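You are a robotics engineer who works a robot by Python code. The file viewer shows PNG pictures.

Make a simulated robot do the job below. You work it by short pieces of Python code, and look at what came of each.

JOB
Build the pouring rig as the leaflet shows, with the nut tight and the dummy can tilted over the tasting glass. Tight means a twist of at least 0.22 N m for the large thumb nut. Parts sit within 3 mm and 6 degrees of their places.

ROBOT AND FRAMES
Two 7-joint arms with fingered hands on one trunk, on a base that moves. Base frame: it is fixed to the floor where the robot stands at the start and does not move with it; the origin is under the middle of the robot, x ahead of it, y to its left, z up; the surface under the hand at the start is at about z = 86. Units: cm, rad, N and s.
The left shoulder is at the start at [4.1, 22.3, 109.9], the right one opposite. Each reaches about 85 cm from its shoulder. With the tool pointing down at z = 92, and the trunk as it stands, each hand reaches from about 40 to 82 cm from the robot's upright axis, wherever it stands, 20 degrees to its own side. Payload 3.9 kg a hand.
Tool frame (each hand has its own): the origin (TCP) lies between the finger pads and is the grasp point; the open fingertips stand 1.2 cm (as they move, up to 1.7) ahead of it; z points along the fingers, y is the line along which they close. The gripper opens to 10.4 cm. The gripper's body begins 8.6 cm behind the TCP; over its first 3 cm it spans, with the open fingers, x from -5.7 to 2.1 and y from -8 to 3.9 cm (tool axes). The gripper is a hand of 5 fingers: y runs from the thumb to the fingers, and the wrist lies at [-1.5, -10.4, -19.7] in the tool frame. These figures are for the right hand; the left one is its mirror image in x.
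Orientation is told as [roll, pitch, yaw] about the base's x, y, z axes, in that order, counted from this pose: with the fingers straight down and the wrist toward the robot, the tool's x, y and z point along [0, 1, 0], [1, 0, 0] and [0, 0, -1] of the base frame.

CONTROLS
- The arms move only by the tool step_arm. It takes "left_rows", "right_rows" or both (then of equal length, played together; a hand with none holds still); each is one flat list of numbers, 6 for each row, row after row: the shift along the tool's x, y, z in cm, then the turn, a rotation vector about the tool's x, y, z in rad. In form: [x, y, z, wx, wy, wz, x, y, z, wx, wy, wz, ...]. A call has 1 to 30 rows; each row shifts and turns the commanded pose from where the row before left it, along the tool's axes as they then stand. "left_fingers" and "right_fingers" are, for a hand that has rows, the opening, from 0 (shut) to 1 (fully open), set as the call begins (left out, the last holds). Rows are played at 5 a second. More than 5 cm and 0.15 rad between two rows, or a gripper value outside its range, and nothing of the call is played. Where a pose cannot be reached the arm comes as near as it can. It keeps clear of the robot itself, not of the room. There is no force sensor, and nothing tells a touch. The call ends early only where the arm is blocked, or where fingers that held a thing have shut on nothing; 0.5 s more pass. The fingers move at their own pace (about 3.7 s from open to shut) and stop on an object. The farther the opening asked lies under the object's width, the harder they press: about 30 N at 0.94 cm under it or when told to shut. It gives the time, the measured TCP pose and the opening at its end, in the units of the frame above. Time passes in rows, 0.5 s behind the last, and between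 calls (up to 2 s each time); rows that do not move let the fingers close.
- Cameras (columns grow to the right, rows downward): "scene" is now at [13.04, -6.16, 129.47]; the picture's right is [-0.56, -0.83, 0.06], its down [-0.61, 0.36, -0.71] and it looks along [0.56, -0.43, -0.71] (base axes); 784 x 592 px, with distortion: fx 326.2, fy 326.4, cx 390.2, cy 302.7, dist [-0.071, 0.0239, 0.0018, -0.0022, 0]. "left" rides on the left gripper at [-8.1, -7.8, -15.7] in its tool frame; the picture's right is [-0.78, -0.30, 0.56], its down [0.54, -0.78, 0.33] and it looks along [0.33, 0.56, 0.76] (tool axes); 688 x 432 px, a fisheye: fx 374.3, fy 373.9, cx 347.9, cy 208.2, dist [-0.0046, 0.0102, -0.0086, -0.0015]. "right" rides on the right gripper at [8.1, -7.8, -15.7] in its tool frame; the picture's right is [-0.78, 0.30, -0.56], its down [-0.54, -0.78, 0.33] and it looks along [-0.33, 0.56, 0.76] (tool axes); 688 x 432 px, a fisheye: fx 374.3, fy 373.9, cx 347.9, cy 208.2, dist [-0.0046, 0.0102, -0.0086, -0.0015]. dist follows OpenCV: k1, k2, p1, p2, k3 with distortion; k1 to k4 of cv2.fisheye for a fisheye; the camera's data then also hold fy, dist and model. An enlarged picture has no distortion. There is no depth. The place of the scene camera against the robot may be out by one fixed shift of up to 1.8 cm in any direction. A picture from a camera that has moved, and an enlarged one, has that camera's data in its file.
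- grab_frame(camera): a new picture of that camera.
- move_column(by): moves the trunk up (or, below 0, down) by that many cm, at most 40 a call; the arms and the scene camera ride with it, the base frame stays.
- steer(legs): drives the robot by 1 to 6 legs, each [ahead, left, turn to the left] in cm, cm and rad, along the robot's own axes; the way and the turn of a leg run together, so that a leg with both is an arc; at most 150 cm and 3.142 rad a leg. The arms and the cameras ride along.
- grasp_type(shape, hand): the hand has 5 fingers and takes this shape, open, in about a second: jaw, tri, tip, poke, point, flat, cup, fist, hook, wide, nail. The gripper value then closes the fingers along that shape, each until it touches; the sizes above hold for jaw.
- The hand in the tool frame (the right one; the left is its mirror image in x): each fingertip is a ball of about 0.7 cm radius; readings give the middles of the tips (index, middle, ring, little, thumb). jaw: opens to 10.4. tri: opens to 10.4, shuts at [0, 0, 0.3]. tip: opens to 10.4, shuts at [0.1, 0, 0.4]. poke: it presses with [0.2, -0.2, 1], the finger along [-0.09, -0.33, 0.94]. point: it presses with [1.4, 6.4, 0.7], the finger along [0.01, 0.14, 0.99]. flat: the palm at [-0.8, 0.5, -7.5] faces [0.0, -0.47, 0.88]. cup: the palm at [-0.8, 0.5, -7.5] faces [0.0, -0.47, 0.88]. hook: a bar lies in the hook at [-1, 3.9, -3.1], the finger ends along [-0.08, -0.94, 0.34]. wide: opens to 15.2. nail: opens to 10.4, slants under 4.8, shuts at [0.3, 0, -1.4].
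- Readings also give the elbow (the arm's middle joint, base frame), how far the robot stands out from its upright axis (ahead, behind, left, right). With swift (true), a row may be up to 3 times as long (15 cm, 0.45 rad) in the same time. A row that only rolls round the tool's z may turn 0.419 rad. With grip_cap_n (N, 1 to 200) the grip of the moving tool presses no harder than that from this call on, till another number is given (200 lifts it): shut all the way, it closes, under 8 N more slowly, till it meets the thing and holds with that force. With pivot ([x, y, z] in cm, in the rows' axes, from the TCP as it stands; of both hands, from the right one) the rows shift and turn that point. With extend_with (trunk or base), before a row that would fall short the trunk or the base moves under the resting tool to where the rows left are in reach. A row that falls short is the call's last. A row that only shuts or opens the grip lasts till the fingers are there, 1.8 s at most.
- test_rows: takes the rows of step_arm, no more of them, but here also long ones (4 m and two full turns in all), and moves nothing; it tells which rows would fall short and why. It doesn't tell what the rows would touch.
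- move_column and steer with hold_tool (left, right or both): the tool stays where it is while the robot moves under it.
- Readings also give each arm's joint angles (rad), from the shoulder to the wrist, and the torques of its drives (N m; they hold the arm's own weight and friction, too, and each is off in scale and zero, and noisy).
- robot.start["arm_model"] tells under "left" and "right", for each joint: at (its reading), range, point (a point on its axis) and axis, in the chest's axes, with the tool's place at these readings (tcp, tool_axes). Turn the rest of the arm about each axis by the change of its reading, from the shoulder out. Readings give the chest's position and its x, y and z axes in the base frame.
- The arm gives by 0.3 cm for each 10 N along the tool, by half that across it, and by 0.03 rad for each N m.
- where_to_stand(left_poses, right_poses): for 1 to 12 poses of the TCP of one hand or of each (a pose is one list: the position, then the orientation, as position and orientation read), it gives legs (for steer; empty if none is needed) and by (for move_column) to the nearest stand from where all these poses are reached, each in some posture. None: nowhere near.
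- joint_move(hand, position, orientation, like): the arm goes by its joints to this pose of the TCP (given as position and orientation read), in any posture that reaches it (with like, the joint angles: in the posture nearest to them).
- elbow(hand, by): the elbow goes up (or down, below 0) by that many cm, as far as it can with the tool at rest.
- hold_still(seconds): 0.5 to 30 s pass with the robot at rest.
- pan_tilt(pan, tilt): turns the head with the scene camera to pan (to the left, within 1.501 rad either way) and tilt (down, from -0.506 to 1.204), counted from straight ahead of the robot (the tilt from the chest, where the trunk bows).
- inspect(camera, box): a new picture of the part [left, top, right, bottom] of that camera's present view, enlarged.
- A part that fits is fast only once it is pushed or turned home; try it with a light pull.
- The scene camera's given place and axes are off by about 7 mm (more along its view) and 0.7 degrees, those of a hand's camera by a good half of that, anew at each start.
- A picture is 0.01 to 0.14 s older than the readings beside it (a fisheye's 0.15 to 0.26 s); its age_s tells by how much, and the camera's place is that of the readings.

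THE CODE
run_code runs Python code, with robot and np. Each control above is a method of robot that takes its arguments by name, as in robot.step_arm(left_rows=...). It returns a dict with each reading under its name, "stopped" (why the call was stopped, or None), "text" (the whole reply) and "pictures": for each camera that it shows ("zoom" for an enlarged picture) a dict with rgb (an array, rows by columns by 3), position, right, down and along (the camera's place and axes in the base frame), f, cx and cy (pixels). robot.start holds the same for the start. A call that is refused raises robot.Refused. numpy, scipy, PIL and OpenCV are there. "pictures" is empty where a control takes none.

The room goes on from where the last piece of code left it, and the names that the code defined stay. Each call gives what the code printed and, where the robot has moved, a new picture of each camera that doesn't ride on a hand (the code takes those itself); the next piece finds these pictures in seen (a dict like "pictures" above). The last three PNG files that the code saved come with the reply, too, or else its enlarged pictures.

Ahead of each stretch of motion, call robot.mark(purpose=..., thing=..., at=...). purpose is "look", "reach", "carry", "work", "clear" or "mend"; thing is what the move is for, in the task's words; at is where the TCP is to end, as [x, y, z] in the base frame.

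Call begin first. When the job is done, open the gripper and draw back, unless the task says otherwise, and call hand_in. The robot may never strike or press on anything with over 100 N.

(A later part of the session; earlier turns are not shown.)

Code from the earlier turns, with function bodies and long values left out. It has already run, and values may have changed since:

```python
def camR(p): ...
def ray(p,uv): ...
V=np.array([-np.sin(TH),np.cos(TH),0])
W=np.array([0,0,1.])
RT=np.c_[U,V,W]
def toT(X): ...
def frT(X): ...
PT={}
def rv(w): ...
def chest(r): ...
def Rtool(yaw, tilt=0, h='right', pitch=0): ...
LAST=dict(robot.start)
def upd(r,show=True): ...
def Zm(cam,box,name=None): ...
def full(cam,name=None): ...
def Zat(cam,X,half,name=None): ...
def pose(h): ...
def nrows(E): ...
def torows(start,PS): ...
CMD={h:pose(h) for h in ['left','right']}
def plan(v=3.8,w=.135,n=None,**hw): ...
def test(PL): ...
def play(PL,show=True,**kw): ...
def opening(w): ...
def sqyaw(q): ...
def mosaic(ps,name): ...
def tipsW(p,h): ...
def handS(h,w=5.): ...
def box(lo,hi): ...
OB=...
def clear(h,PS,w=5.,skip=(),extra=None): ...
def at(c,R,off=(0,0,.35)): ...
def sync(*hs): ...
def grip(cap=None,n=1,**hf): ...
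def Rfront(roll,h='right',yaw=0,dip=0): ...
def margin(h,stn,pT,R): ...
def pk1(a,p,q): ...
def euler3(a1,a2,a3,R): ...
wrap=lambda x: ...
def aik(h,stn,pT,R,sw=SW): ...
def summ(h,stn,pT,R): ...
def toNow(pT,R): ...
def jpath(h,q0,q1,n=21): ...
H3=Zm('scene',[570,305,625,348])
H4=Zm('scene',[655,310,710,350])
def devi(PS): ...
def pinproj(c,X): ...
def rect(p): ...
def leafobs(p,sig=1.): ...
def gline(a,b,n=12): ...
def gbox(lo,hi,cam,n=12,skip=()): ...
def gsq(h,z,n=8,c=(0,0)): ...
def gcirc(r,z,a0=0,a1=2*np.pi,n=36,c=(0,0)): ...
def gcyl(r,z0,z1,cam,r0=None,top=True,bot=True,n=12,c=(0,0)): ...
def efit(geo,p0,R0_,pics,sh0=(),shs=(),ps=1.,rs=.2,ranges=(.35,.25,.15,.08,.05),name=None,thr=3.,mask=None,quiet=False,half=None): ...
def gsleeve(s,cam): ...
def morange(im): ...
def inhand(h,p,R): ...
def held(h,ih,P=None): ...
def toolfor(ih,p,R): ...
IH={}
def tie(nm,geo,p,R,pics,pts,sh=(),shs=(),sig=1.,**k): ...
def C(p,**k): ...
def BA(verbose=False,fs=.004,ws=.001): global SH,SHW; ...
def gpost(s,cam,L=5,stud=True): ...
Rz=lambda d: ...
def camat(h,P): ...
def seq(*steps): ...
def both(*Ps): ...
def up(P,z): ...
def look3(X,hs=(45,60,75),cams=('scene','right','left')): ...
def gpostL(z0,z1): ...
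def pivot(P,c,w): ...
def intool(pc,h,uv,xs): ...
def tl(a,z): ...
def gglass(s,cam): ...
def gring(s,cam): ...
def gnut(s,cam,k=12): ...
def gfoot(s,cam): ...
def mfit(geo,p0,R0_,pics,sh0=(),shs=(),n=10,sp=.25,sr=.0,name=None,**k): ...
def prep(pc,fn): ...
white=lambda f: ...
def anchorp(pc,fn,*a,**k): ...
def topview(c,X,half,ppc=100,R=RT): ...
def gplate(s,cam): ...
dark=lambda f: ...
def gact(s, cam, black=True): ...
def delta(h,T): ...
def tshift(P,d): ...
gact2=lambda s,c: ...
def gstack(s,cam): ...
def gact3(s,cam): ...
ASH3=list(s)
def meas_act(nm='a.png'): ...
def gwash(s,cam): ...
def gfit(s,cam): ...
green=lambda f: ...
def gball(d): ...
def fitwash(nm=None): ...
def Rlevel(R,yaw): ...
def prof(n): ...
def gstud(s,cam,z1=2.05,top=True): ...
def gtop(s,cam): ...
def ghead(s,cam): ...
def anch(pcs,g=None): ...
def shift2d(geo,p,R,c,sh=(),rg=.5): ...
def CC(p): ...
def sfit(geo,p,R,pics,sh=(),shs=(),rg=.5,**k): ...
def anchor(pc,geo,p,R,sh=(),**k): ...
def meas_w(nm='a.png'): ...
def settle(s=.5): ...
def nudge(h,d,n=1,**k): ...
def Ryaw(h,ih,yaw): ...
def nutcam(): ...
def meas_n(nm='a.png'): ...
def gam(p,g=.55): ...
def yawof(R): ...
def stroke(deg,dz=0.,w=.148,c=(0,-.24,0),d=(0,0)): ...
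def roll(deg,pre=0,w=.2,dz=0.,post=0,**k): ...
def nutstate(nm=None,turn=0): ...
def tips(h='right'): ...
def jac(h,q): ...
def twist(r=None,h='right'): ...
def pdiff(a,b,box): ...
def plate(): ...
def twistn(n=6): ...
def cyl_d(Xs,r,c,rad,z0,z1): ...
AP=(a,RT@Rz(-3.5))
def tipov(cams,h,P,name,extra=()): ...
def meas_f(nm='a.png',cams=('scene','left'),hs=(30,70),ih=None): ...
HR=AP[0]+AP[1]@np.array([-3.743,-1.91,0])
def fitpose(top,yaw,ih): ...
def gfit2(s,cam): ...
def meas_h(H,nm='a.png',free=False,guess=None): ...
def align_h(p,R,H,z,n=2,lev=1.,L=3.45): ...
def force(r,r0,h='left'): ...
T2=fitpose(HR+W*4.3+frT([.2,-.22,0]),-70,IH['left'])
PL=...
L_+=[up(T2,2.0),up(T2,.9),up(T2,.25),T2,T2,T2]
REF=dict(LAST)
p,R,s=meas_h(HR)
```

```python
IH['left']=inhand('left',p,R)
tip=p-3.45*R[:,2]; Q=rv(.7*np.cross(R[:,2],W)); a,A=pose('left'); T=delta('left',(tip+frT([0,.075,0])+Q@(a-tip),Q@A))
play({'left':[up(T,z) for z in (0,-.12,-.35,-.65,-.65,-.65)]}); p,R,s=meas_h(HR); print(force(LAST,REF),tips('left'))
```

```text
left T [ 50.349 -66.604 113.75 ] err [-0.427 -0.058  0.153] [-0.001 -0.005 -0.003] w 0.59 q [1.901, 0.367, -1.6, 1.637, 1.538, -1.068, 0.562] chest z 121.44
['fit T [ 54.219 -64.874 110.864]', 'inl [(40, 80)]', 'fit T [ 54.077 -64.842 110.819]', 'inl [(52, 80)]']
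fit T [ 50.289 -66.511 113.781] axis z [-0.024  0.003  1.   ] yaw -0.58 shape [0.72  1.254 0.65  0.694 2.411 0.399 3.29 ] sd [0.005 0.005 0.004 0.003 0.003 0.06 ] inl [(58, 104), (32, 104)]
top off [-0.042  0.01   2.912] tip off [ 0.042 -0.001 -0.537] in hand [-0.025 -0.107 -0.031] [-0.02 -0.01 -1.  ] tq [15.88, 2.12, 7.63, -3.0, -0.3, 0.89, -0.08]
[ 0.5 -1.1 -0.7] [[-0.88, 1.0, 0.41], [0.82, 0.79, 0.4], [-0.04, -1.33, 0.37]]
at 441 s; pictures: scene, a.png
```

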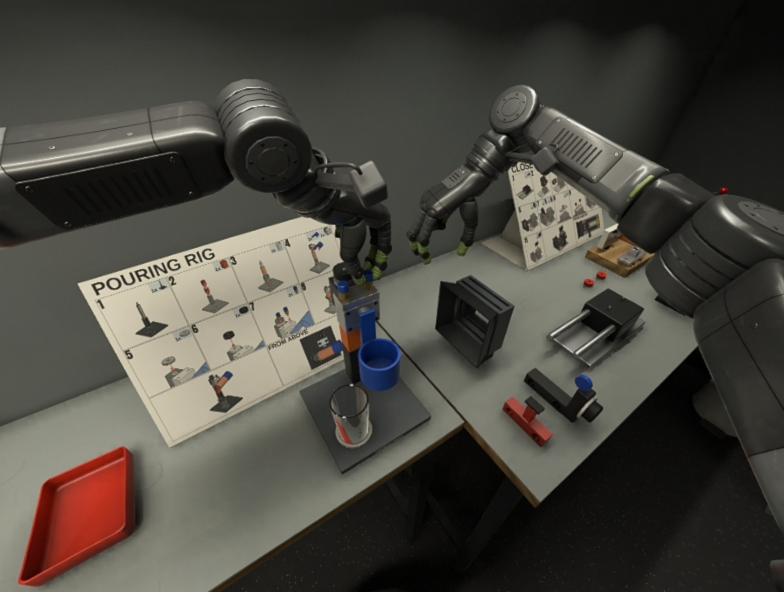

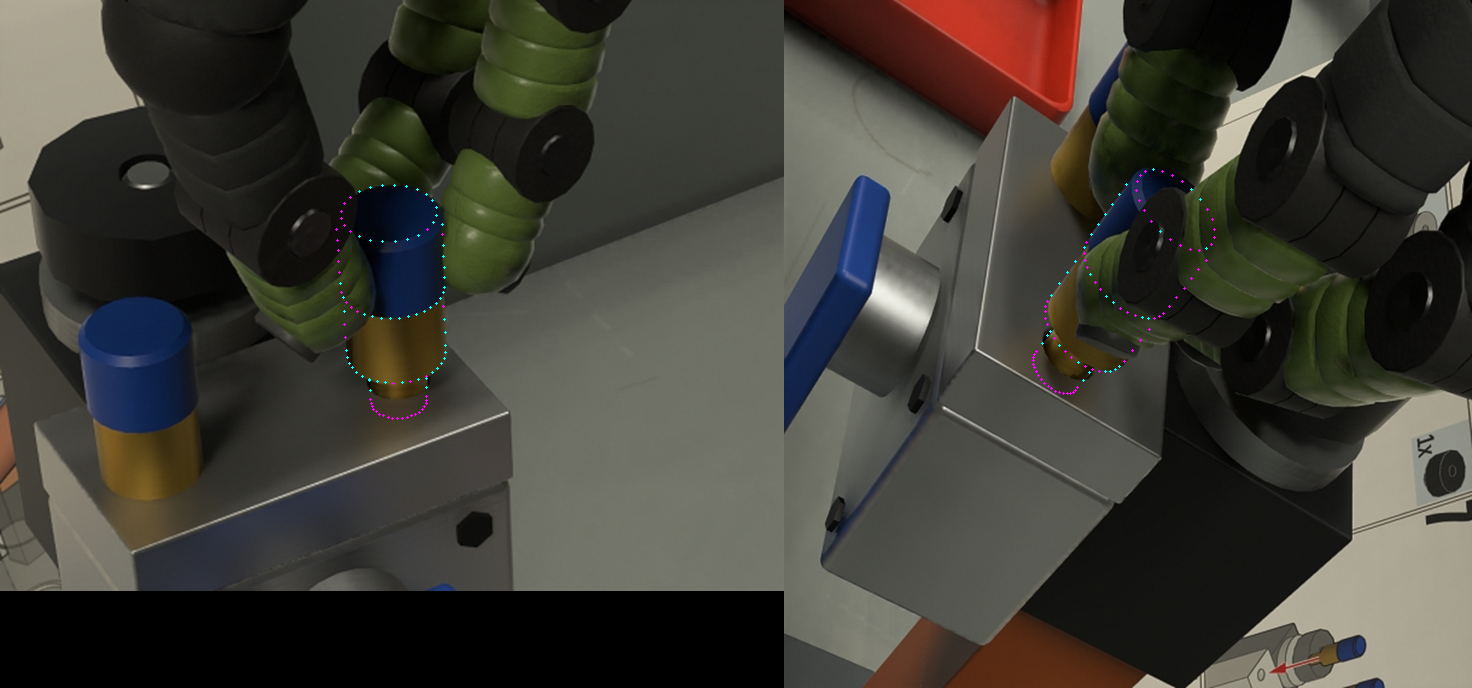

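```python
robot.mark(purpose='work',thing='second fitting',at=(HR+W*2.4).tolist())
REF=dict(LAST); P=CMD['left']
play({'left':[up(P,z) for z in (-.2,-.45,-.7,-.95,-1.2,-1.2,-1.2)]},left_fingers=0,grip_cap_n=14); Fz=force(LAST,REF); print(Fz,tips('left')); p,R,s=meas_h(HR,'b.png',guess=(HR+W*2.45,RT))
assert p[2]-HR[2]<2.52
play({'left':[up(P,z) for z in (-.9,-.6,-.38,-.24,-.24,-.24)]}); print(force(LAST,REF),tips('left')); p,R,s=meas_h(HR,guess=(HR+W*2.5,RT))
```

```text
left T [ 50.373 -66.421 113.17 ] err [-0.402  0.124  0.773] [-0.008 -0.005 -0.003] w 0.39 q [1.906, 0.368, -1.625, 1.641, 1.536, -1.038, 0.567] chest z 121.39
[ -0.4  -0.5 -11.6] [[-0.99, 0.87, 0.37], [0.86, 0.57, 0.28], [0.1, -1.2, 0.38]]
['fit T [ 54.196 -64.872 110.874]', 'inl [(31, 80)]', 'fit T [ 54.11  -64.807 110.794]', 'inl [(38, 80)]']
fit T [ 50.374 -66.542 113.291] axis z [ 0.011 -0.004  1.   ] yaw -0.03 shape [0.72  1.254 0.65  0.696 2.411 0.398 3.29 ] sd [0.006 0.006 0.004 0.004 0.004 0.06 ] inl [(52, 104), (40, 104)]
top off [ 0.043 -0.02   2.422] tip off [ 0.006 -0.007 -1.027] in hand [-0.041  0.115 -0.12 ] [ 0.009  0.015 -1.   ] tq [10.44, 0.2, 3.14, -2.08, 0.23, -0.12, -0.2]
left T [ 50.404 -66.341 113.3  ] err [-0.371  0.205 -0.057] [-0.001 -0.005 -0.005] w 0.43 q [1.911, 0.37, -1.62, 1.644, 1.543, -1.051, 0.565] chest z 121.32
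[-0.4  0.6  3.9] [[-1.03, 0.82, 0.41], [0.86, 0.57, 0.28], [0.0, -1.13, 0.29]]
['fit T [ 54.196 -64.865 110.876]', 'inl [(30, 80)]', 'fit T [ 54.068 -64.709 110.915]', 'inl [(36, 80)]']
fit T [ 50.364 -66.534 113.299] axis z [ 0.006 -0.     1.   ] yaw 0.00 shape [0.719 1.254 0.65  0.697 2.411 0.398 3.29 ] sd [0.005 0.005 0.003 0.003 0.003 0.06 ] inl [(55, 104), (47, 104)]
top off [ 0.033 -0.012  2.431] tip off [ 0.013 -0.011 -1.019] in hand [-0.103  0.168  0.001] [ 0.007  0.003 -1.   ] tq [17.41, 2.37, 9.33, -3.34, -0.34, 1.16, -0.03]
at 444 s; pictures: scene, b.png, a.png
```

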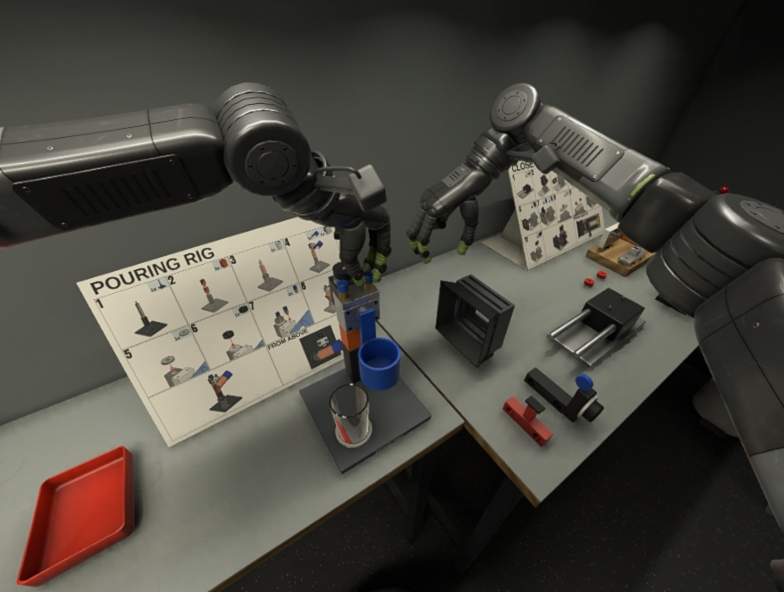

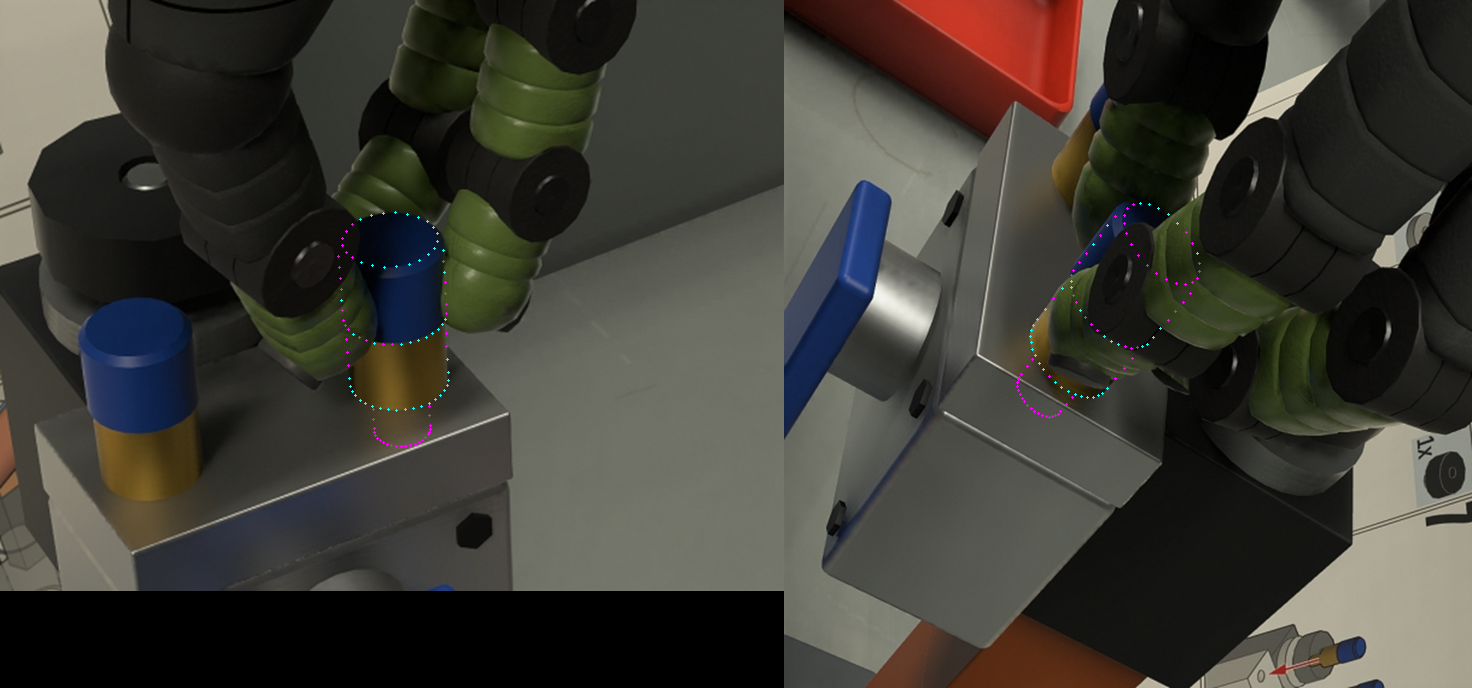

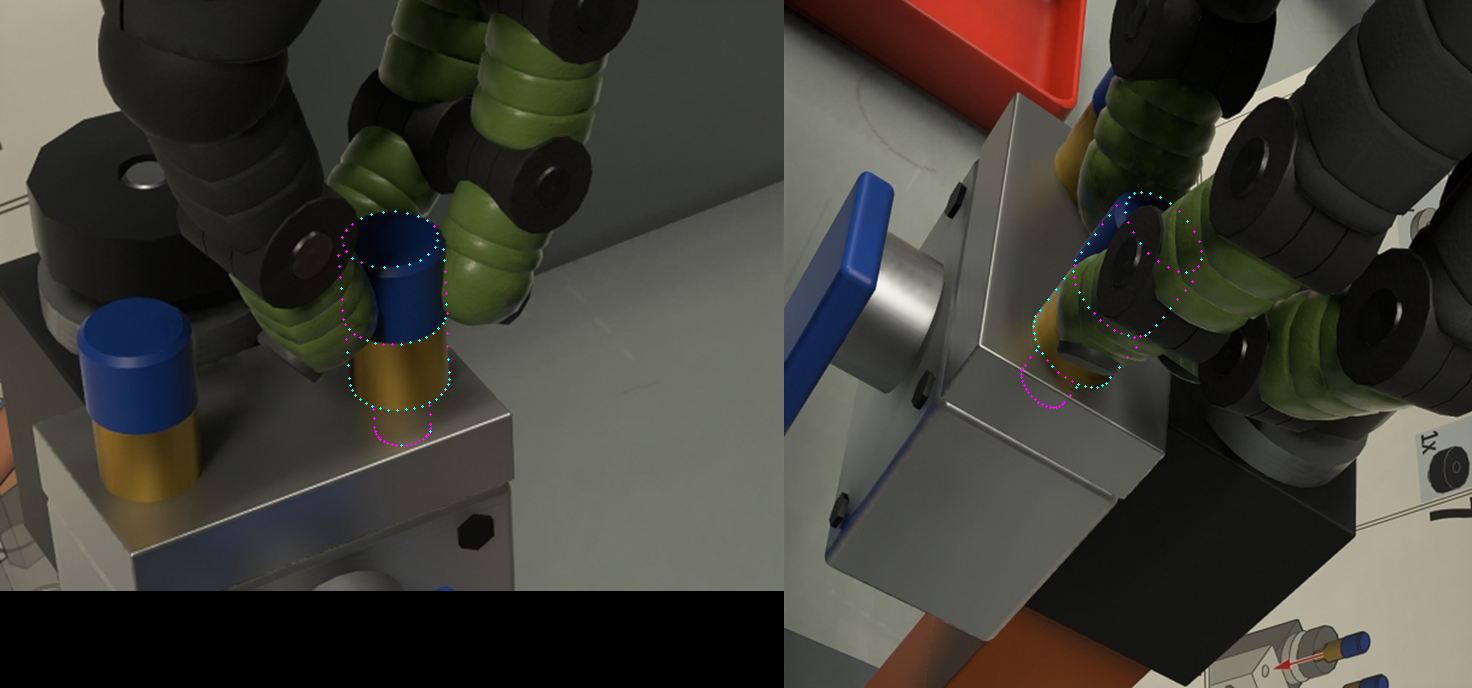

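```python
A1=Zm('scene',[195,360,265,420]); A2=Zm('scene',[295,320,355,372]); mosaic([A1,A2],'a.png')
full('right','b.png'); full('left','c.png')
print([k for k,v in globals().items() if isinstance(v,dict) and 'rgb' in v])
```

```text
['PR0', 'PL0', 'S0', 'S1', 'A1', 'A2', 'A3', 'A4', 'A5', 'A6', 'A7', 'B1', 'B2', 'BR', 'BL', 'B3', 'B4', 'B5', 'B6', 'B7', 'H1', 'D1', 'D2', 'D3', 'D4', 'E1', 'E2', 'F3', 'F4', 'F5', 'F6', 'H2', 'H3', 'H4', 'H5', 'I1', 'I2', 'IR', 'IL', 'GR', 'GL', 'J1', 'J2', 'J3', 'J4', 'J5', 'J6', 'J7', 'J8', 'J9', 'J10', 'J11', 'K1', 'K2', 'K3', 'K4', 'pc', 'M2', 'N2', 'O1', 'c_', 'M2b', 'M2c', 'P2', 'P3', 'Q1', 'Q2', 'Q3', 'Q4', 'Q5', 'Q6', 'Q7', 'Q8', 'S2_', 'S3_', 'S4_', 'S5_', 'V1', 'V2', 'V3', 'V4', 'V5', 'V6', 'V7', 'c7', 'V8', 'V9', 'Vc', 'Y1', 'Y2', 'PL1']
at 444 s; pictures: a.png, b.png, c.png
```

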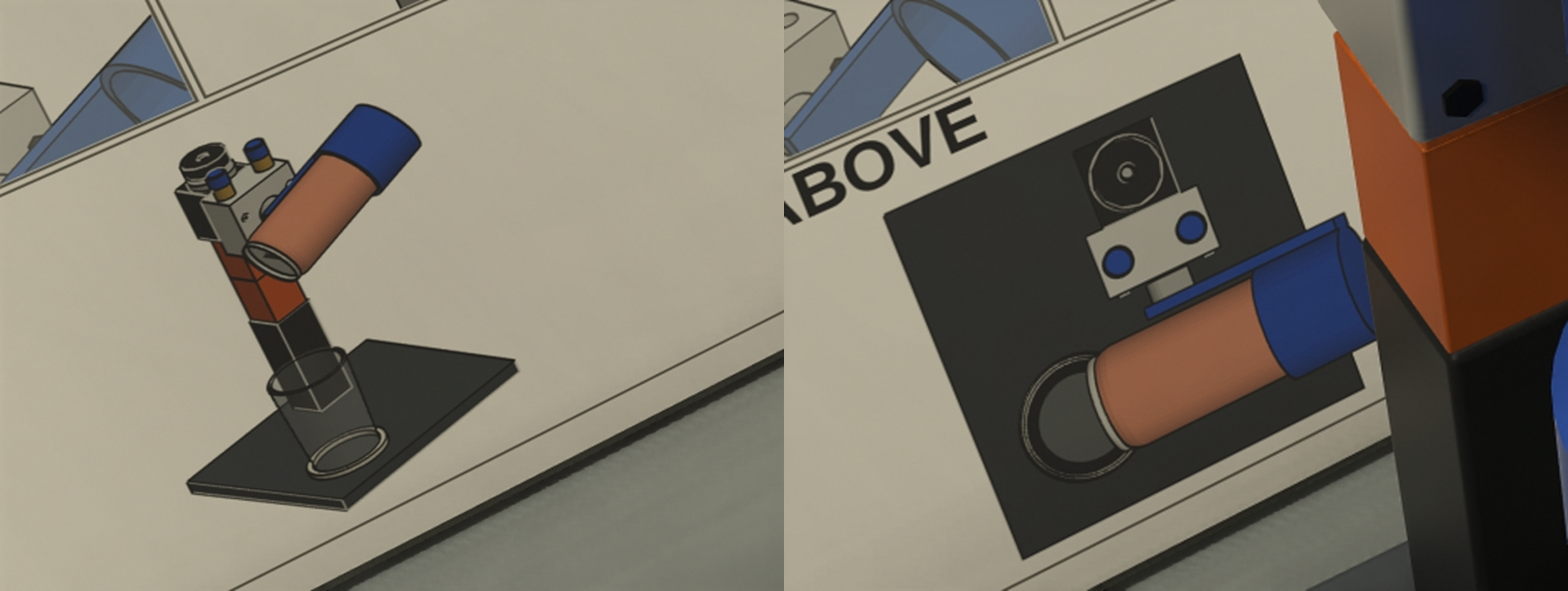

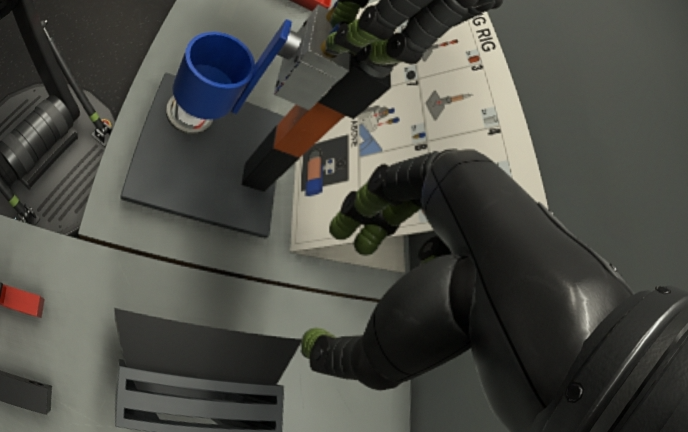

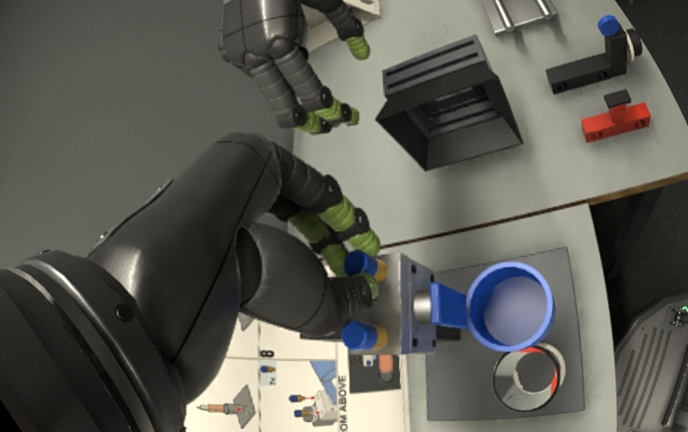

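```python
LZ1=Zm('scene',[208,375,232,393]); LZ2=Zm('scene',[316,285,346,312]); mosaic([LZ1,LZ2],'a.png')
cupc=AP[0]+AP[1]@np.array([-9.9,0,-7.25])
XC=look3(cupc+frT([2,0,1.5]),(62,95,95))
def gcup(s,cam): return gcyl(s[0],-s[2],0,cam,n=6)+gcirc(s[1],0,n=30)
pcup,Rcup,CSH=sfit(gcup,cupc,AP[1],XC,[3.05,2.72,4.6],[.1,.1,.3],rs=.05,name='b.png',ranges=(.3,.2,.1,.06,.04))
mosaic([gam(x,.8) for x in XC[1:]],'c.png')
```

```text
fit T [ 44.145 -64.472 103.954] axis z [-0.007 -0.001  1.   ] yaw -3.45 shape [2.887 2.873 4.779] sd [0.005 0.004 0.007 0.002 0.002 0.05 ] inl [(42, 96), (57, 96), (46, 96)]
at 444 s; pictures: a.png, c.png
```

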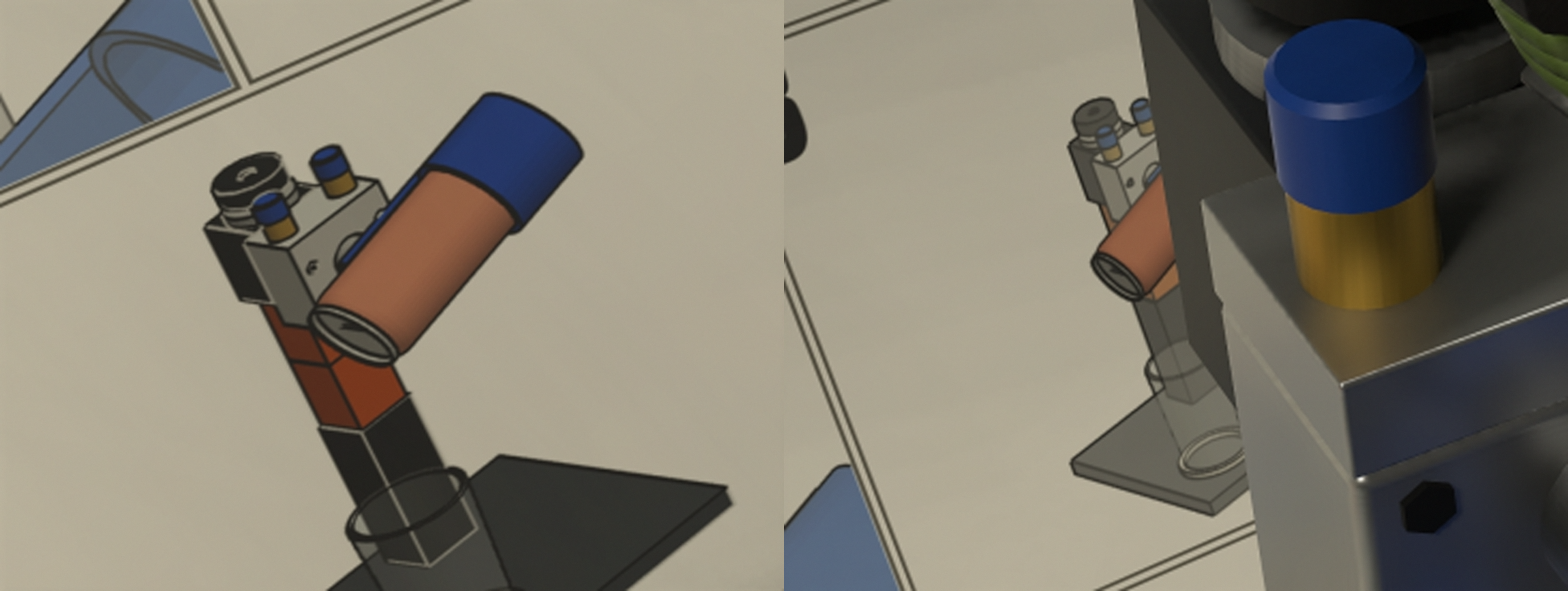

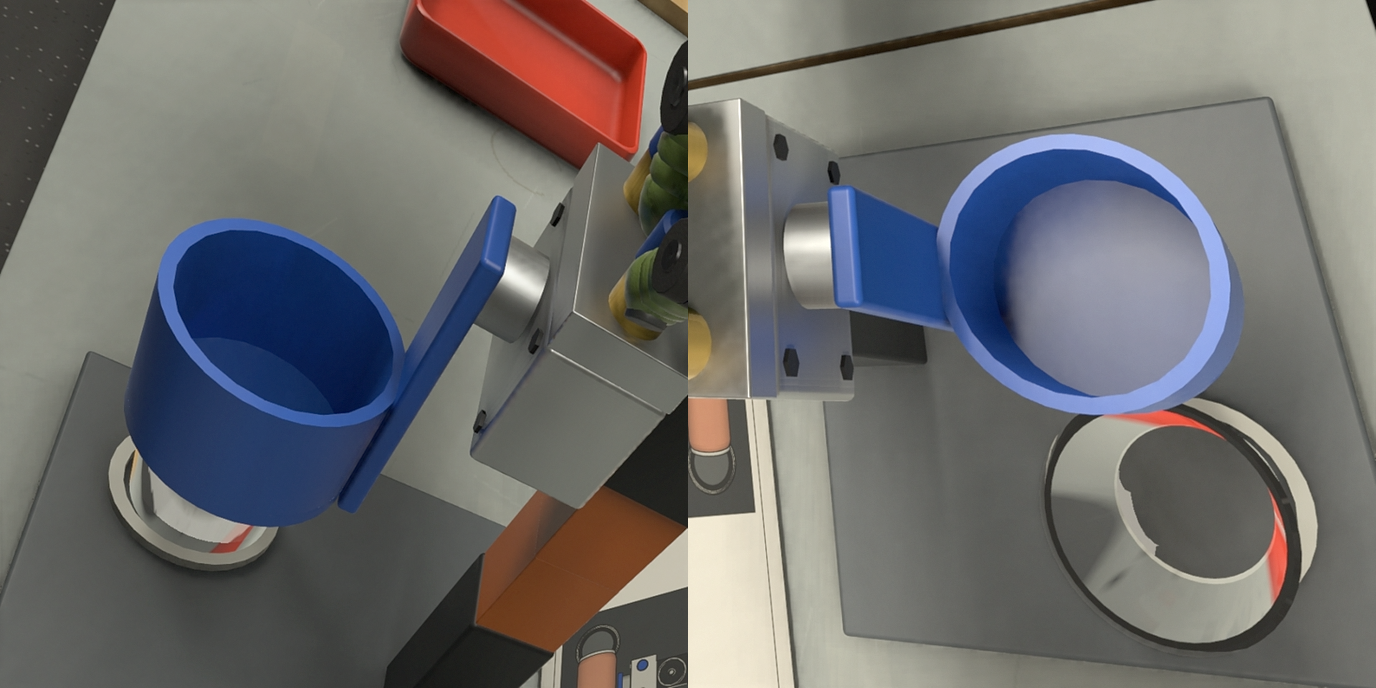

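```python
print(ASH3)
res_=[]
for pc in XC:
    res_.append(sfit(gcup,frT([44.2,-64.35,103.7]),AP[1],[pc],[3.05,2.72,4.6],[.002,.05,.3],rs=.03,rg=.9,ranges=(.2,.12,.08,.05,.04),n=4))
pcup,Rcup,CSH=sfit(gcup,frT([44.2,-64.35,103.7]),AP[1],XC[:2],[3.05,2.72,res_[1][2][2]],[.05,.05,.1],rs=.03,rg=.9,name='b.png',ranges=(.12,.08,.05,.04))
```

```text
[np.float64(-5.247107937462283), np.float64(-1.948795151233479), np.float64(2.889138556927509), np.float64(5.447864735926386), np.float64(-3.739181631181874), np.float64(1.912569864872035), np.float64(0.4308126220455982), np.float64(2.0), np.float64(1.045), np.float64(0.08), np.float64(5.029483576409027)]
fit T [ 44.156 -64.256 104.035] axis z [ 0.003 -0.002  1.   ] yaw -3.50 shape [3.05  2.694 4.755] sd [0.042 0.025 0.057 0.002 0.003 0.03 ] inl [(82, 96)]
fit T [ 44.097 -64.249 103.921] axis z [-0.001 -0.001  1.   ] yaw -3.50 shape [3.05  2.7   4.825] sd [0.006 0.036 0.037 0.003 0.002 0.03 ] inl [(93, 96)]
fit T [ 44.315 -64.579 103.862] axis z [-0.004  0.001  1.   ] yaw -3.50 shape [3.05  2.699 4.922] sd [0.006 0.005 0.033 0.002 0.003 0.03 ] inl [(91, 96)]
fit T [ 44.16  -64.271 104.003] axis z [ 0.01  -0.002  1.   ] yaw -3.50 shape [3.053 2.696 4.872] sd [0.005 0.004 0.007 0.002 0.002 0.03 ] inl [(75, 96), (44, 96)]
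at 444 s; pictures: b.png
```

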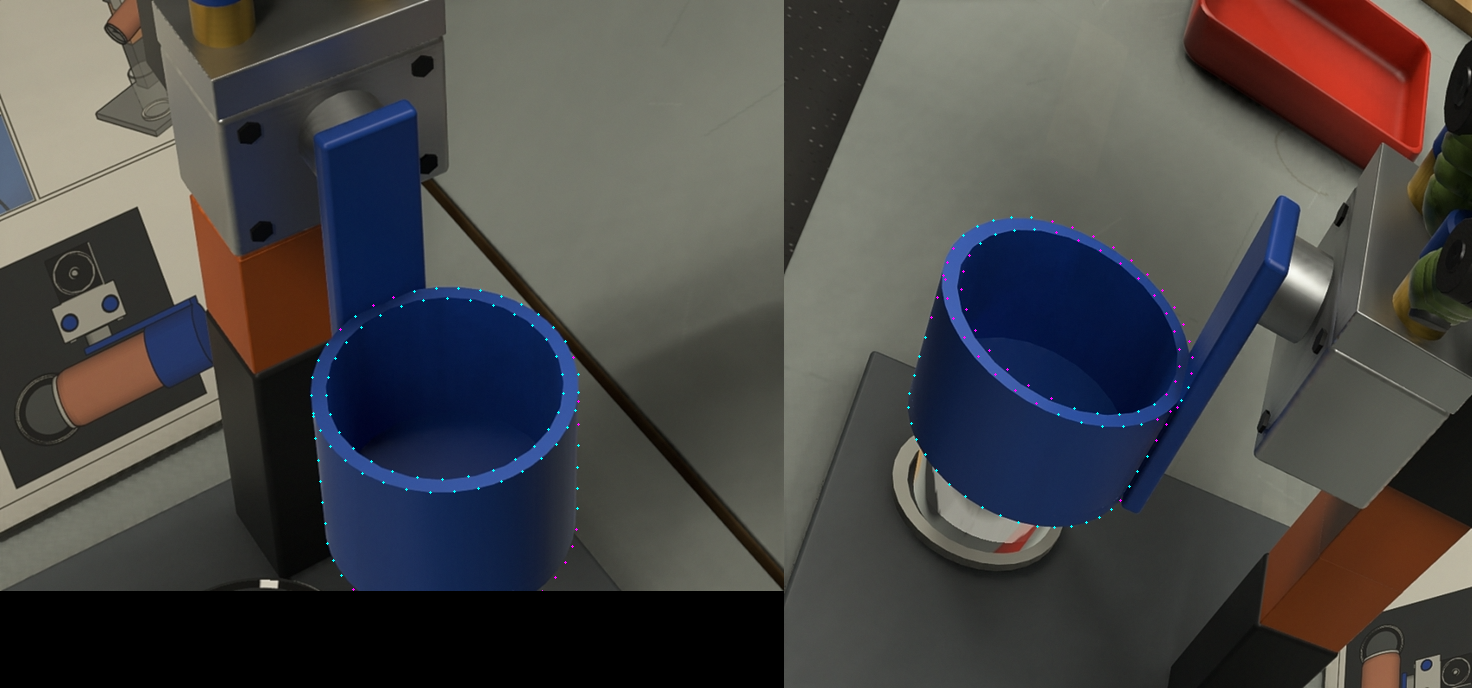

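```python
CP=(frT([44.15,-64.25,103.98]),AP[1]); CSH=[3.05,2.697,4.8]
ca=[anchor(pc,gcup,*CP,CSH) for pc in XC]
def gshaft(s,cam):
    # cylinder along x at height s[0], radius s[1], from x=s[2] to s[3]
    M=np.array([[0,0,1],[1,0,0],[0,1,0.]]) # cyl coords -> cup coords: z->x, x->y, y->z
    o=np.array([0,0,s[0]]); c2=M.T@(cam-o); az=np.arctan2(c2[1],c2[0])
    G=gcyl(s[1],s[2],s[3],c2,top=False,bot=False,n=8)+gcirc(s[1],s[3],az-1.4,az+1.4,24)
    return [np.c_[g[:,:3]@M.T+o,g[:,3:]@M.T] for g in G]
def garm(s,cam): return gshaft(s,cam)+gbox([s[4],-s[5],0],[s[2],s[5],s[6]],cam,10)
_,_,ASH=mfit(garm,*CP,ca,[4.1,1.05,3.5,4.8,3.03,1.15,5.3],[.3,.1,.1,.1,.05,.1,.3],ps=.001,rs=.001,n=1,ranges=(.35,.25,.15,.08,.05))
efit(garm,*CP,ca[:2],ASH,[.001]*7,ps=.001,rs=.001,ranges=(.05,),name='a.png')
def gfl(s,cam): az=np.arctan2(cam[1],cam[0])+np.pi; return gcirc(2.697,-s[0],az-.6,az+.6,30)
efit(gfl,*CP,ca,[4.4],[.3],ps=.001,rs=.001,thr=.8)
for yaw in (-100,-90,-75,-60,-45,-30,-15,0,15,30):
    print(yaw,summ('left',chest(LAST),[75.45,2.6,97.7],Rtool(yaw)),summ('left',chest(LAST),[75.45,2.6,104],Rtool(yaw)),'| place',summ('left',chest(LAST),[44.2,-64.3,111.2],Rtool(yaw)),summ('left',chest(LAST),[44.2,-64.3,118],Rtool(yaw)))
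```

```text
fit T [ 44.184 -64.272 103.997] axis z [ 0.001 -0.001  1.   ] yaw -3.50 shape [3.05  2.697 4.8  ] sd [0.019 0.012 0.027 0.001 0.001 0.002] inl [(82, 96)]
fit T [ 44.096 -64.276 103.948] axis z [-0.  0.  1.] yaw -3.50 shape [3.05  2.697 4.8  ] sd [0.004 0.017 0.019 0.001 0.001 0.002] inl [(93, 96)]
fit T [ 44.312 -64.575 103.905] axis z [-0.002  0.001  1.   ] yaw -3.50 shape [3.05  2.697 4.8  ] sd [0.004 0.004 0.021 0.001 0.001 0.002] inl [(90, 96)]
fit T [ 44.15  -64.249 103.98 ] axis z [0.001 0.005 1.   ] yaw -3.26 shape [4.298 1.099 3.515 4.595 2.95  1.183 5.542] sd [0.001 0.001 0.001 0.001 0.001 0.001] inl [(78, 130), (115, 130), (100, 130)]
fit T [ 44.15  -64.249 103.98 ] axis z [0.001 0.003 1.   ] yaw -3.34 shape [4.298 1.099 3.515 4.595 2.95  1.182 5.542] sd [0.001 0.001 0.001 0.001 0.001 0.001] inl [(72, 130), (104, 130)]
fit T [ 44.15 -64.25 103.98] axis z [-0.  0.  1.] yaw -3.50 shape [4.195] sd [0.001 0.001 0.001 0.001 0.001 0.001] inl [(18, 30), (30, 30), (29, 30)]
-100 {} {} | place {'N-': (30, 140), 'N+': (130, 150)} {'N-': (40, 130), 'N+': (120, 150)}
-90 {} {} | place {'N-': (30, 140), 'N+': (60, 150)} {'N-': (40, 140), 'N+': (50, 150)}
-75 {} {} | place {'N-': (40, 160), 'N+': (40, 150)} {'N-': (50, 150), 'N+': (50, 140)}
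-60 {'N-': (10, 120), 'N+': (10, 130)} {'N-': (10, 120), 'N+': (10, 120)} | place {'N-': (50, 160), 'N+': (50, 160)} {'N-': (60, 160), 'N+': (60, 160)}
-45 {'N-': (10, 110), 'N+': (10, 110), 'F-': (120, 170), 'F+': (120, 170)} {'N-': (10, 100), 'N+': (10, 100), 'F-': (100, 170), 'F+': (100, 170)} | place {'N-': (60, 170), 'N+': (60, 170)} {'N-': (70, 170), 'N+': (70, 170)}
-30 {'N-': (10, 100), 'N+': (10, 100), 'F-': (110, 170), 'F+': (110, 170)} {'N-': (10, 90), 'N+': (10, 90), 'F-': (90, 170), 'F+': (90, 170)} | place {'N-': (80, 170), 'N+': (80, 170)} {'N-': (80, 170), 'N+': (80, 170)}
-15 {'N-': (10, 90), 'N+': (10, 90), 'F-': (100, 170), 'F+': (100, 170)} {'N-': (10, 80), 'N+': (10, 80), 'F-': (90, 170), 'F+': (90, 170)} | place {'N-': (90, 170), 'N+': (90, 170)} {'N-': (100, 170), 'N+': (100, 170)}
0 {'N-': (10, 90), 'N+': (10, 20), 'F-': (100, 170), 'F+': (150, 170)} {'N-': (10, 80), 'N+': (10, 10), 'F-': (90, 170), 'F+': (150, 170)} | place {'N-': (100, 170), 'N+': (100, 170)} {'N-': (110, 170), 'N+': (110, 170)}
15 {'N-': (10, 90), 'N+': (40, 90), 'F-': (100, 160), 'F+': (100, 170)} {'N-': (10, 80), 'N+': (40, 80), 'F-': (90, 160), 'F+': (90, 150)} | place {'N-': (110, 160), 'N+': (110, 160)} {'N-': (120, 170), 'N+': (120, 170)}
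30 {'N-': (10, 90), 'N+': (40, 90), 'F-': (100, 170), 'F+': (100, 170)} {'N-': (10, 90), 'N+': (30, 90), 'F-': (90, 170), 'F+': (90, 170)} | place {'N-': (120, 160), 'N+': (120, 160)} {'N-': (130, 160), 'N+': (130, 160)}
at 444 s; pictures: a.png
```

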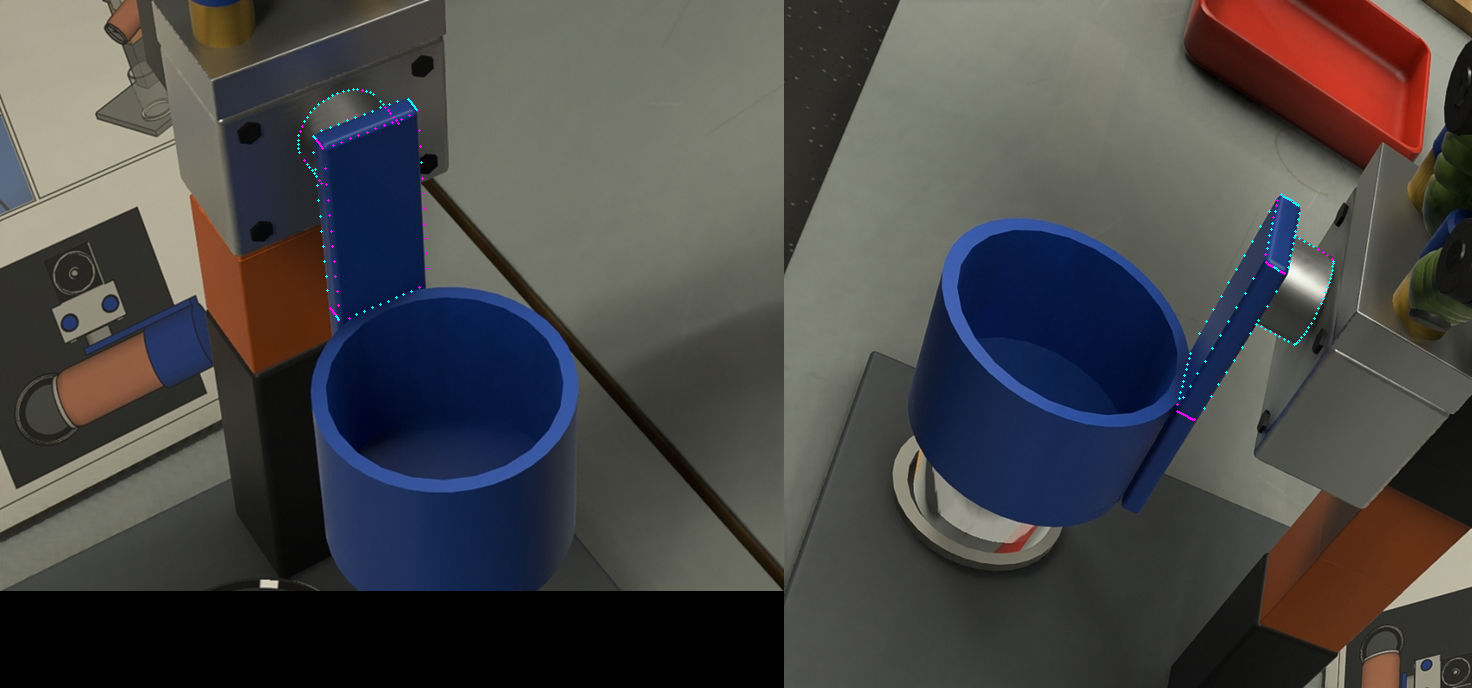

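```python
robot.mark(purpose='look',thing='dummy can',at=pose('left')[0].tolist())
upd(robot.pan_tilt(pan=.95,tilt=.7),False)
CZ=Zat('scene',PT['can']-W*6.5,45); CZ2=Zat('scene',PT['can'],20); mosaic([gam(CZ,.8),gam(CZ2,.8)],'a.png')
```

```text
at 446 s; pictures: scene, a.png
```

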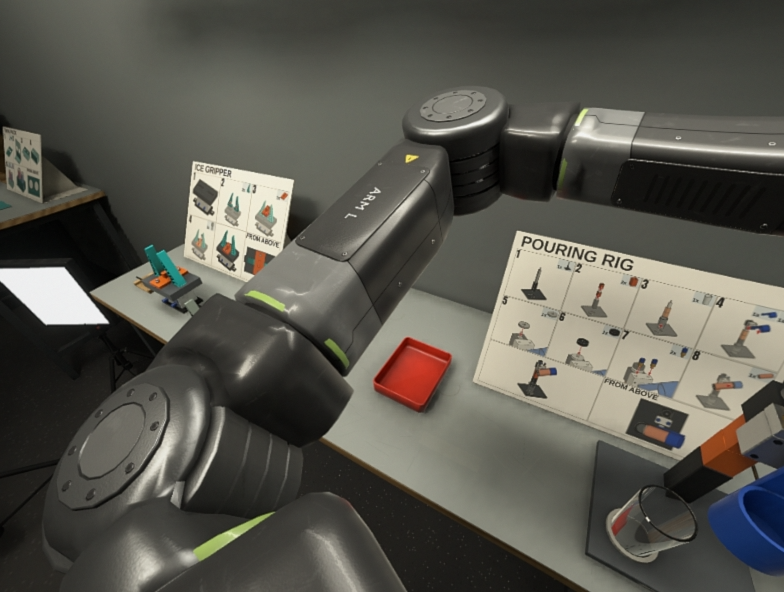

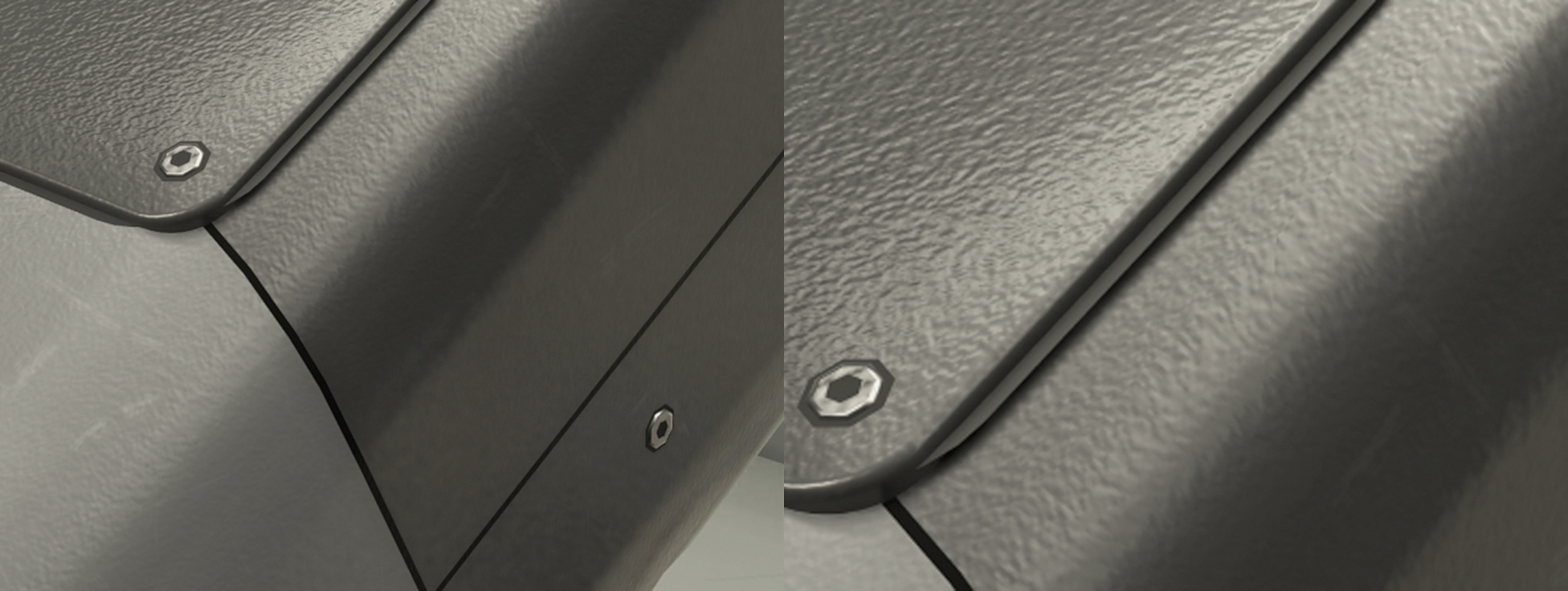

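```python
cand=[]
for k_,v_ in list(globals().items()):
    if isinstance(v_,dict) and 'rgb' in v_ and k_ not in ('CZ','CZ2'):
        try:
            c=CC(v_); Y=(PT['can']-c['position'])@camR(c); u=Y[:2]/Y[2]*c['f']+[c['cx'],c['cy']]; Hh,Ww=c['rgb'].shape[:2]
            if Y[2]>0 and 0<u[0]<Ww and 0<u[1]<Hh: cand.append((round(c['f']/Y[2],1),k_,u.round(),toT(c['position']).round()))
        except Exception as e: pass
cand.sort(key=lambda x:-x[0]); print(cand[:6])
mosaic([gam(globals()[c_[1]],.8) for c_ in cand[:2]],'a.png')
L8=Zm('scene',[690,362,782,418]); L9=Zm('scene',[508,355,568,403]); mosaic([L8,L9],'b.png')
LA=Zm('scene',[620,392,700,462],'c.png')
```

```text
[(np.float64(33.0), 'Vc', array([379., 126.]), array([ 17., -37., 138.])), (np.float64(31.0), 'A5', array([455.,  73.]), array([ 15.,   1., 128.])), (np.float64(26.5), 'Q3', array([ 91., 439.]), array([ 51.,  12., 113.])), (np.float64(26.2), 'M2', array([ 54., 441.]), array([ 51.,  13., 119.])), (np.float64(26.2), 'P2', array([ 92., 439.]), array([ 51.,  13., 113.])), (np.float64(26.0), 'F5', array([447.,  95.]), array([ 11.,   0., 140.]))]
at 446 s; pictures: a.png, b.png, c.png
```

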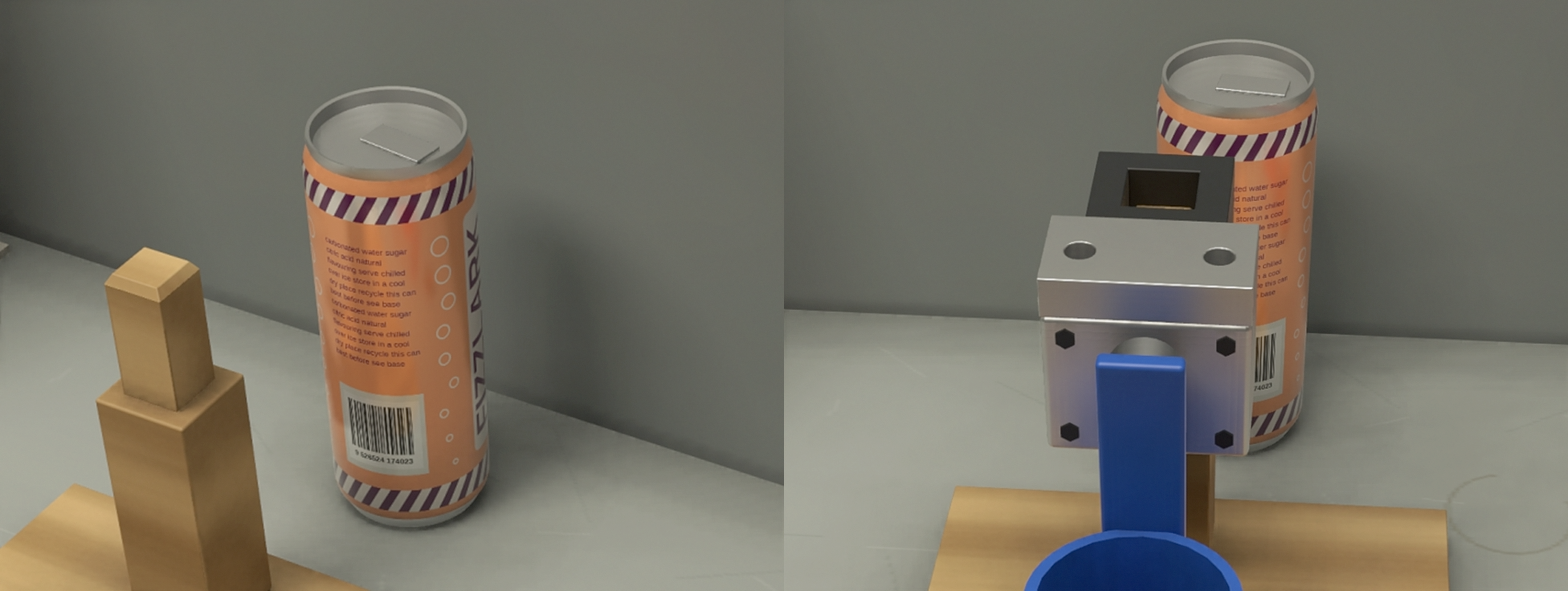

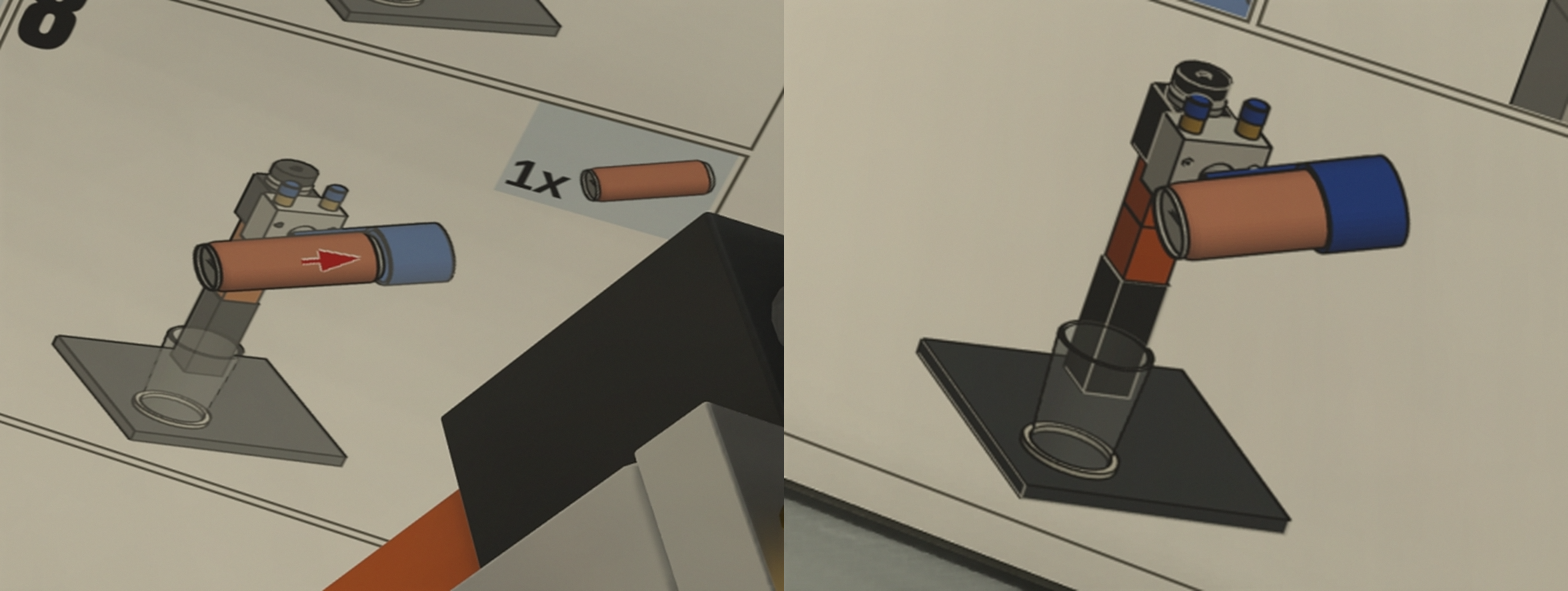

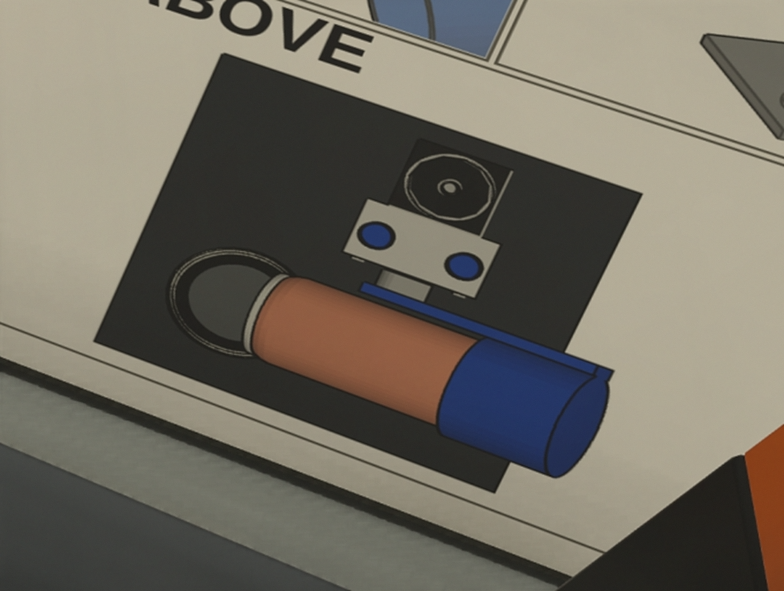

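```python
c,B,e=OB['leaflet']; print(c,B,e)
def onplane(c,uv,p0,n):
    d=ray(c,uv)[0]; return c['position']+d*((p0-c['position'])@n)/(d@n)
lp0=frT([60.2,-50,86]); lup=frT([14.1,0,26.4]); lup/=np.linalg.norm(lup); lrt=-V; ln=np.cross(lrt,lup)
XL=onplane(C(L9),np.array([390,220.]),lp0,ln); print(toT(XL))
def best_pics(Xp,n=6):
    cand=[]
    for k_,v_ in list(globals().items()):
        if isinstance(v_,dict) and 'rgb' in v_:
            try:
                c=CC(v_); Y=(Xp-c['position'])@camR(c); u=Y[:2]/Y[2]*c['f']+[c['cx'],c['cy']]; Hh,Ww=c['rgb'].shape[:2]
                if Y[2]>0 and 0<u[0]<Ww and 0<u[1]<Hh: cand.append((round(min(c['f'],2300)/Y[2],1),k_,u.round(),toT(c['position']).round()))
            except Exception as e: pass
    cand.sort(key=lambda x:-x[0]); print(cand[:n]); return cand
cand=best_pics(XL)
mosaic([gam(globals()[c_[1]],.8) for c_ in cand[:2]],'a.png')
mosaic([gam(H3,.8),gam(H4,.8)],'b.png')
```

```text
[ 67.55 -51.    98.8 ] [[ 0.883  0.     0.47 ]
 [ 0.     1.     0.   ]
 [-0.47   0.     0.883]] [ 0.4 19.9 15.1]
[ 63.074 -41.749  91.381]
[(np.float64(40.0), 'A1', array([287., 253.]), array([ 18., -49., 140.])), (np.float64(40.0), 'LZ1', array([377., 322.]), array([ 18., -49., 140.])), (np.float64(38.9), 'L9', array([390., 220.]), array([ 18., -37., 140.])), (np.float64(38.0), 'Q7', array([130., 326.]), array([ 41., -86., 127.])), (np.float64(33.2), 'H3', array([340., 252.]), array([ 11.,  -0., 140.])), (np.float64(28.5), 'A3', array([ 84., 354.]), array([ 35., -32., 128.]))]
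at 446 s; pictures: a.png, b.png
```

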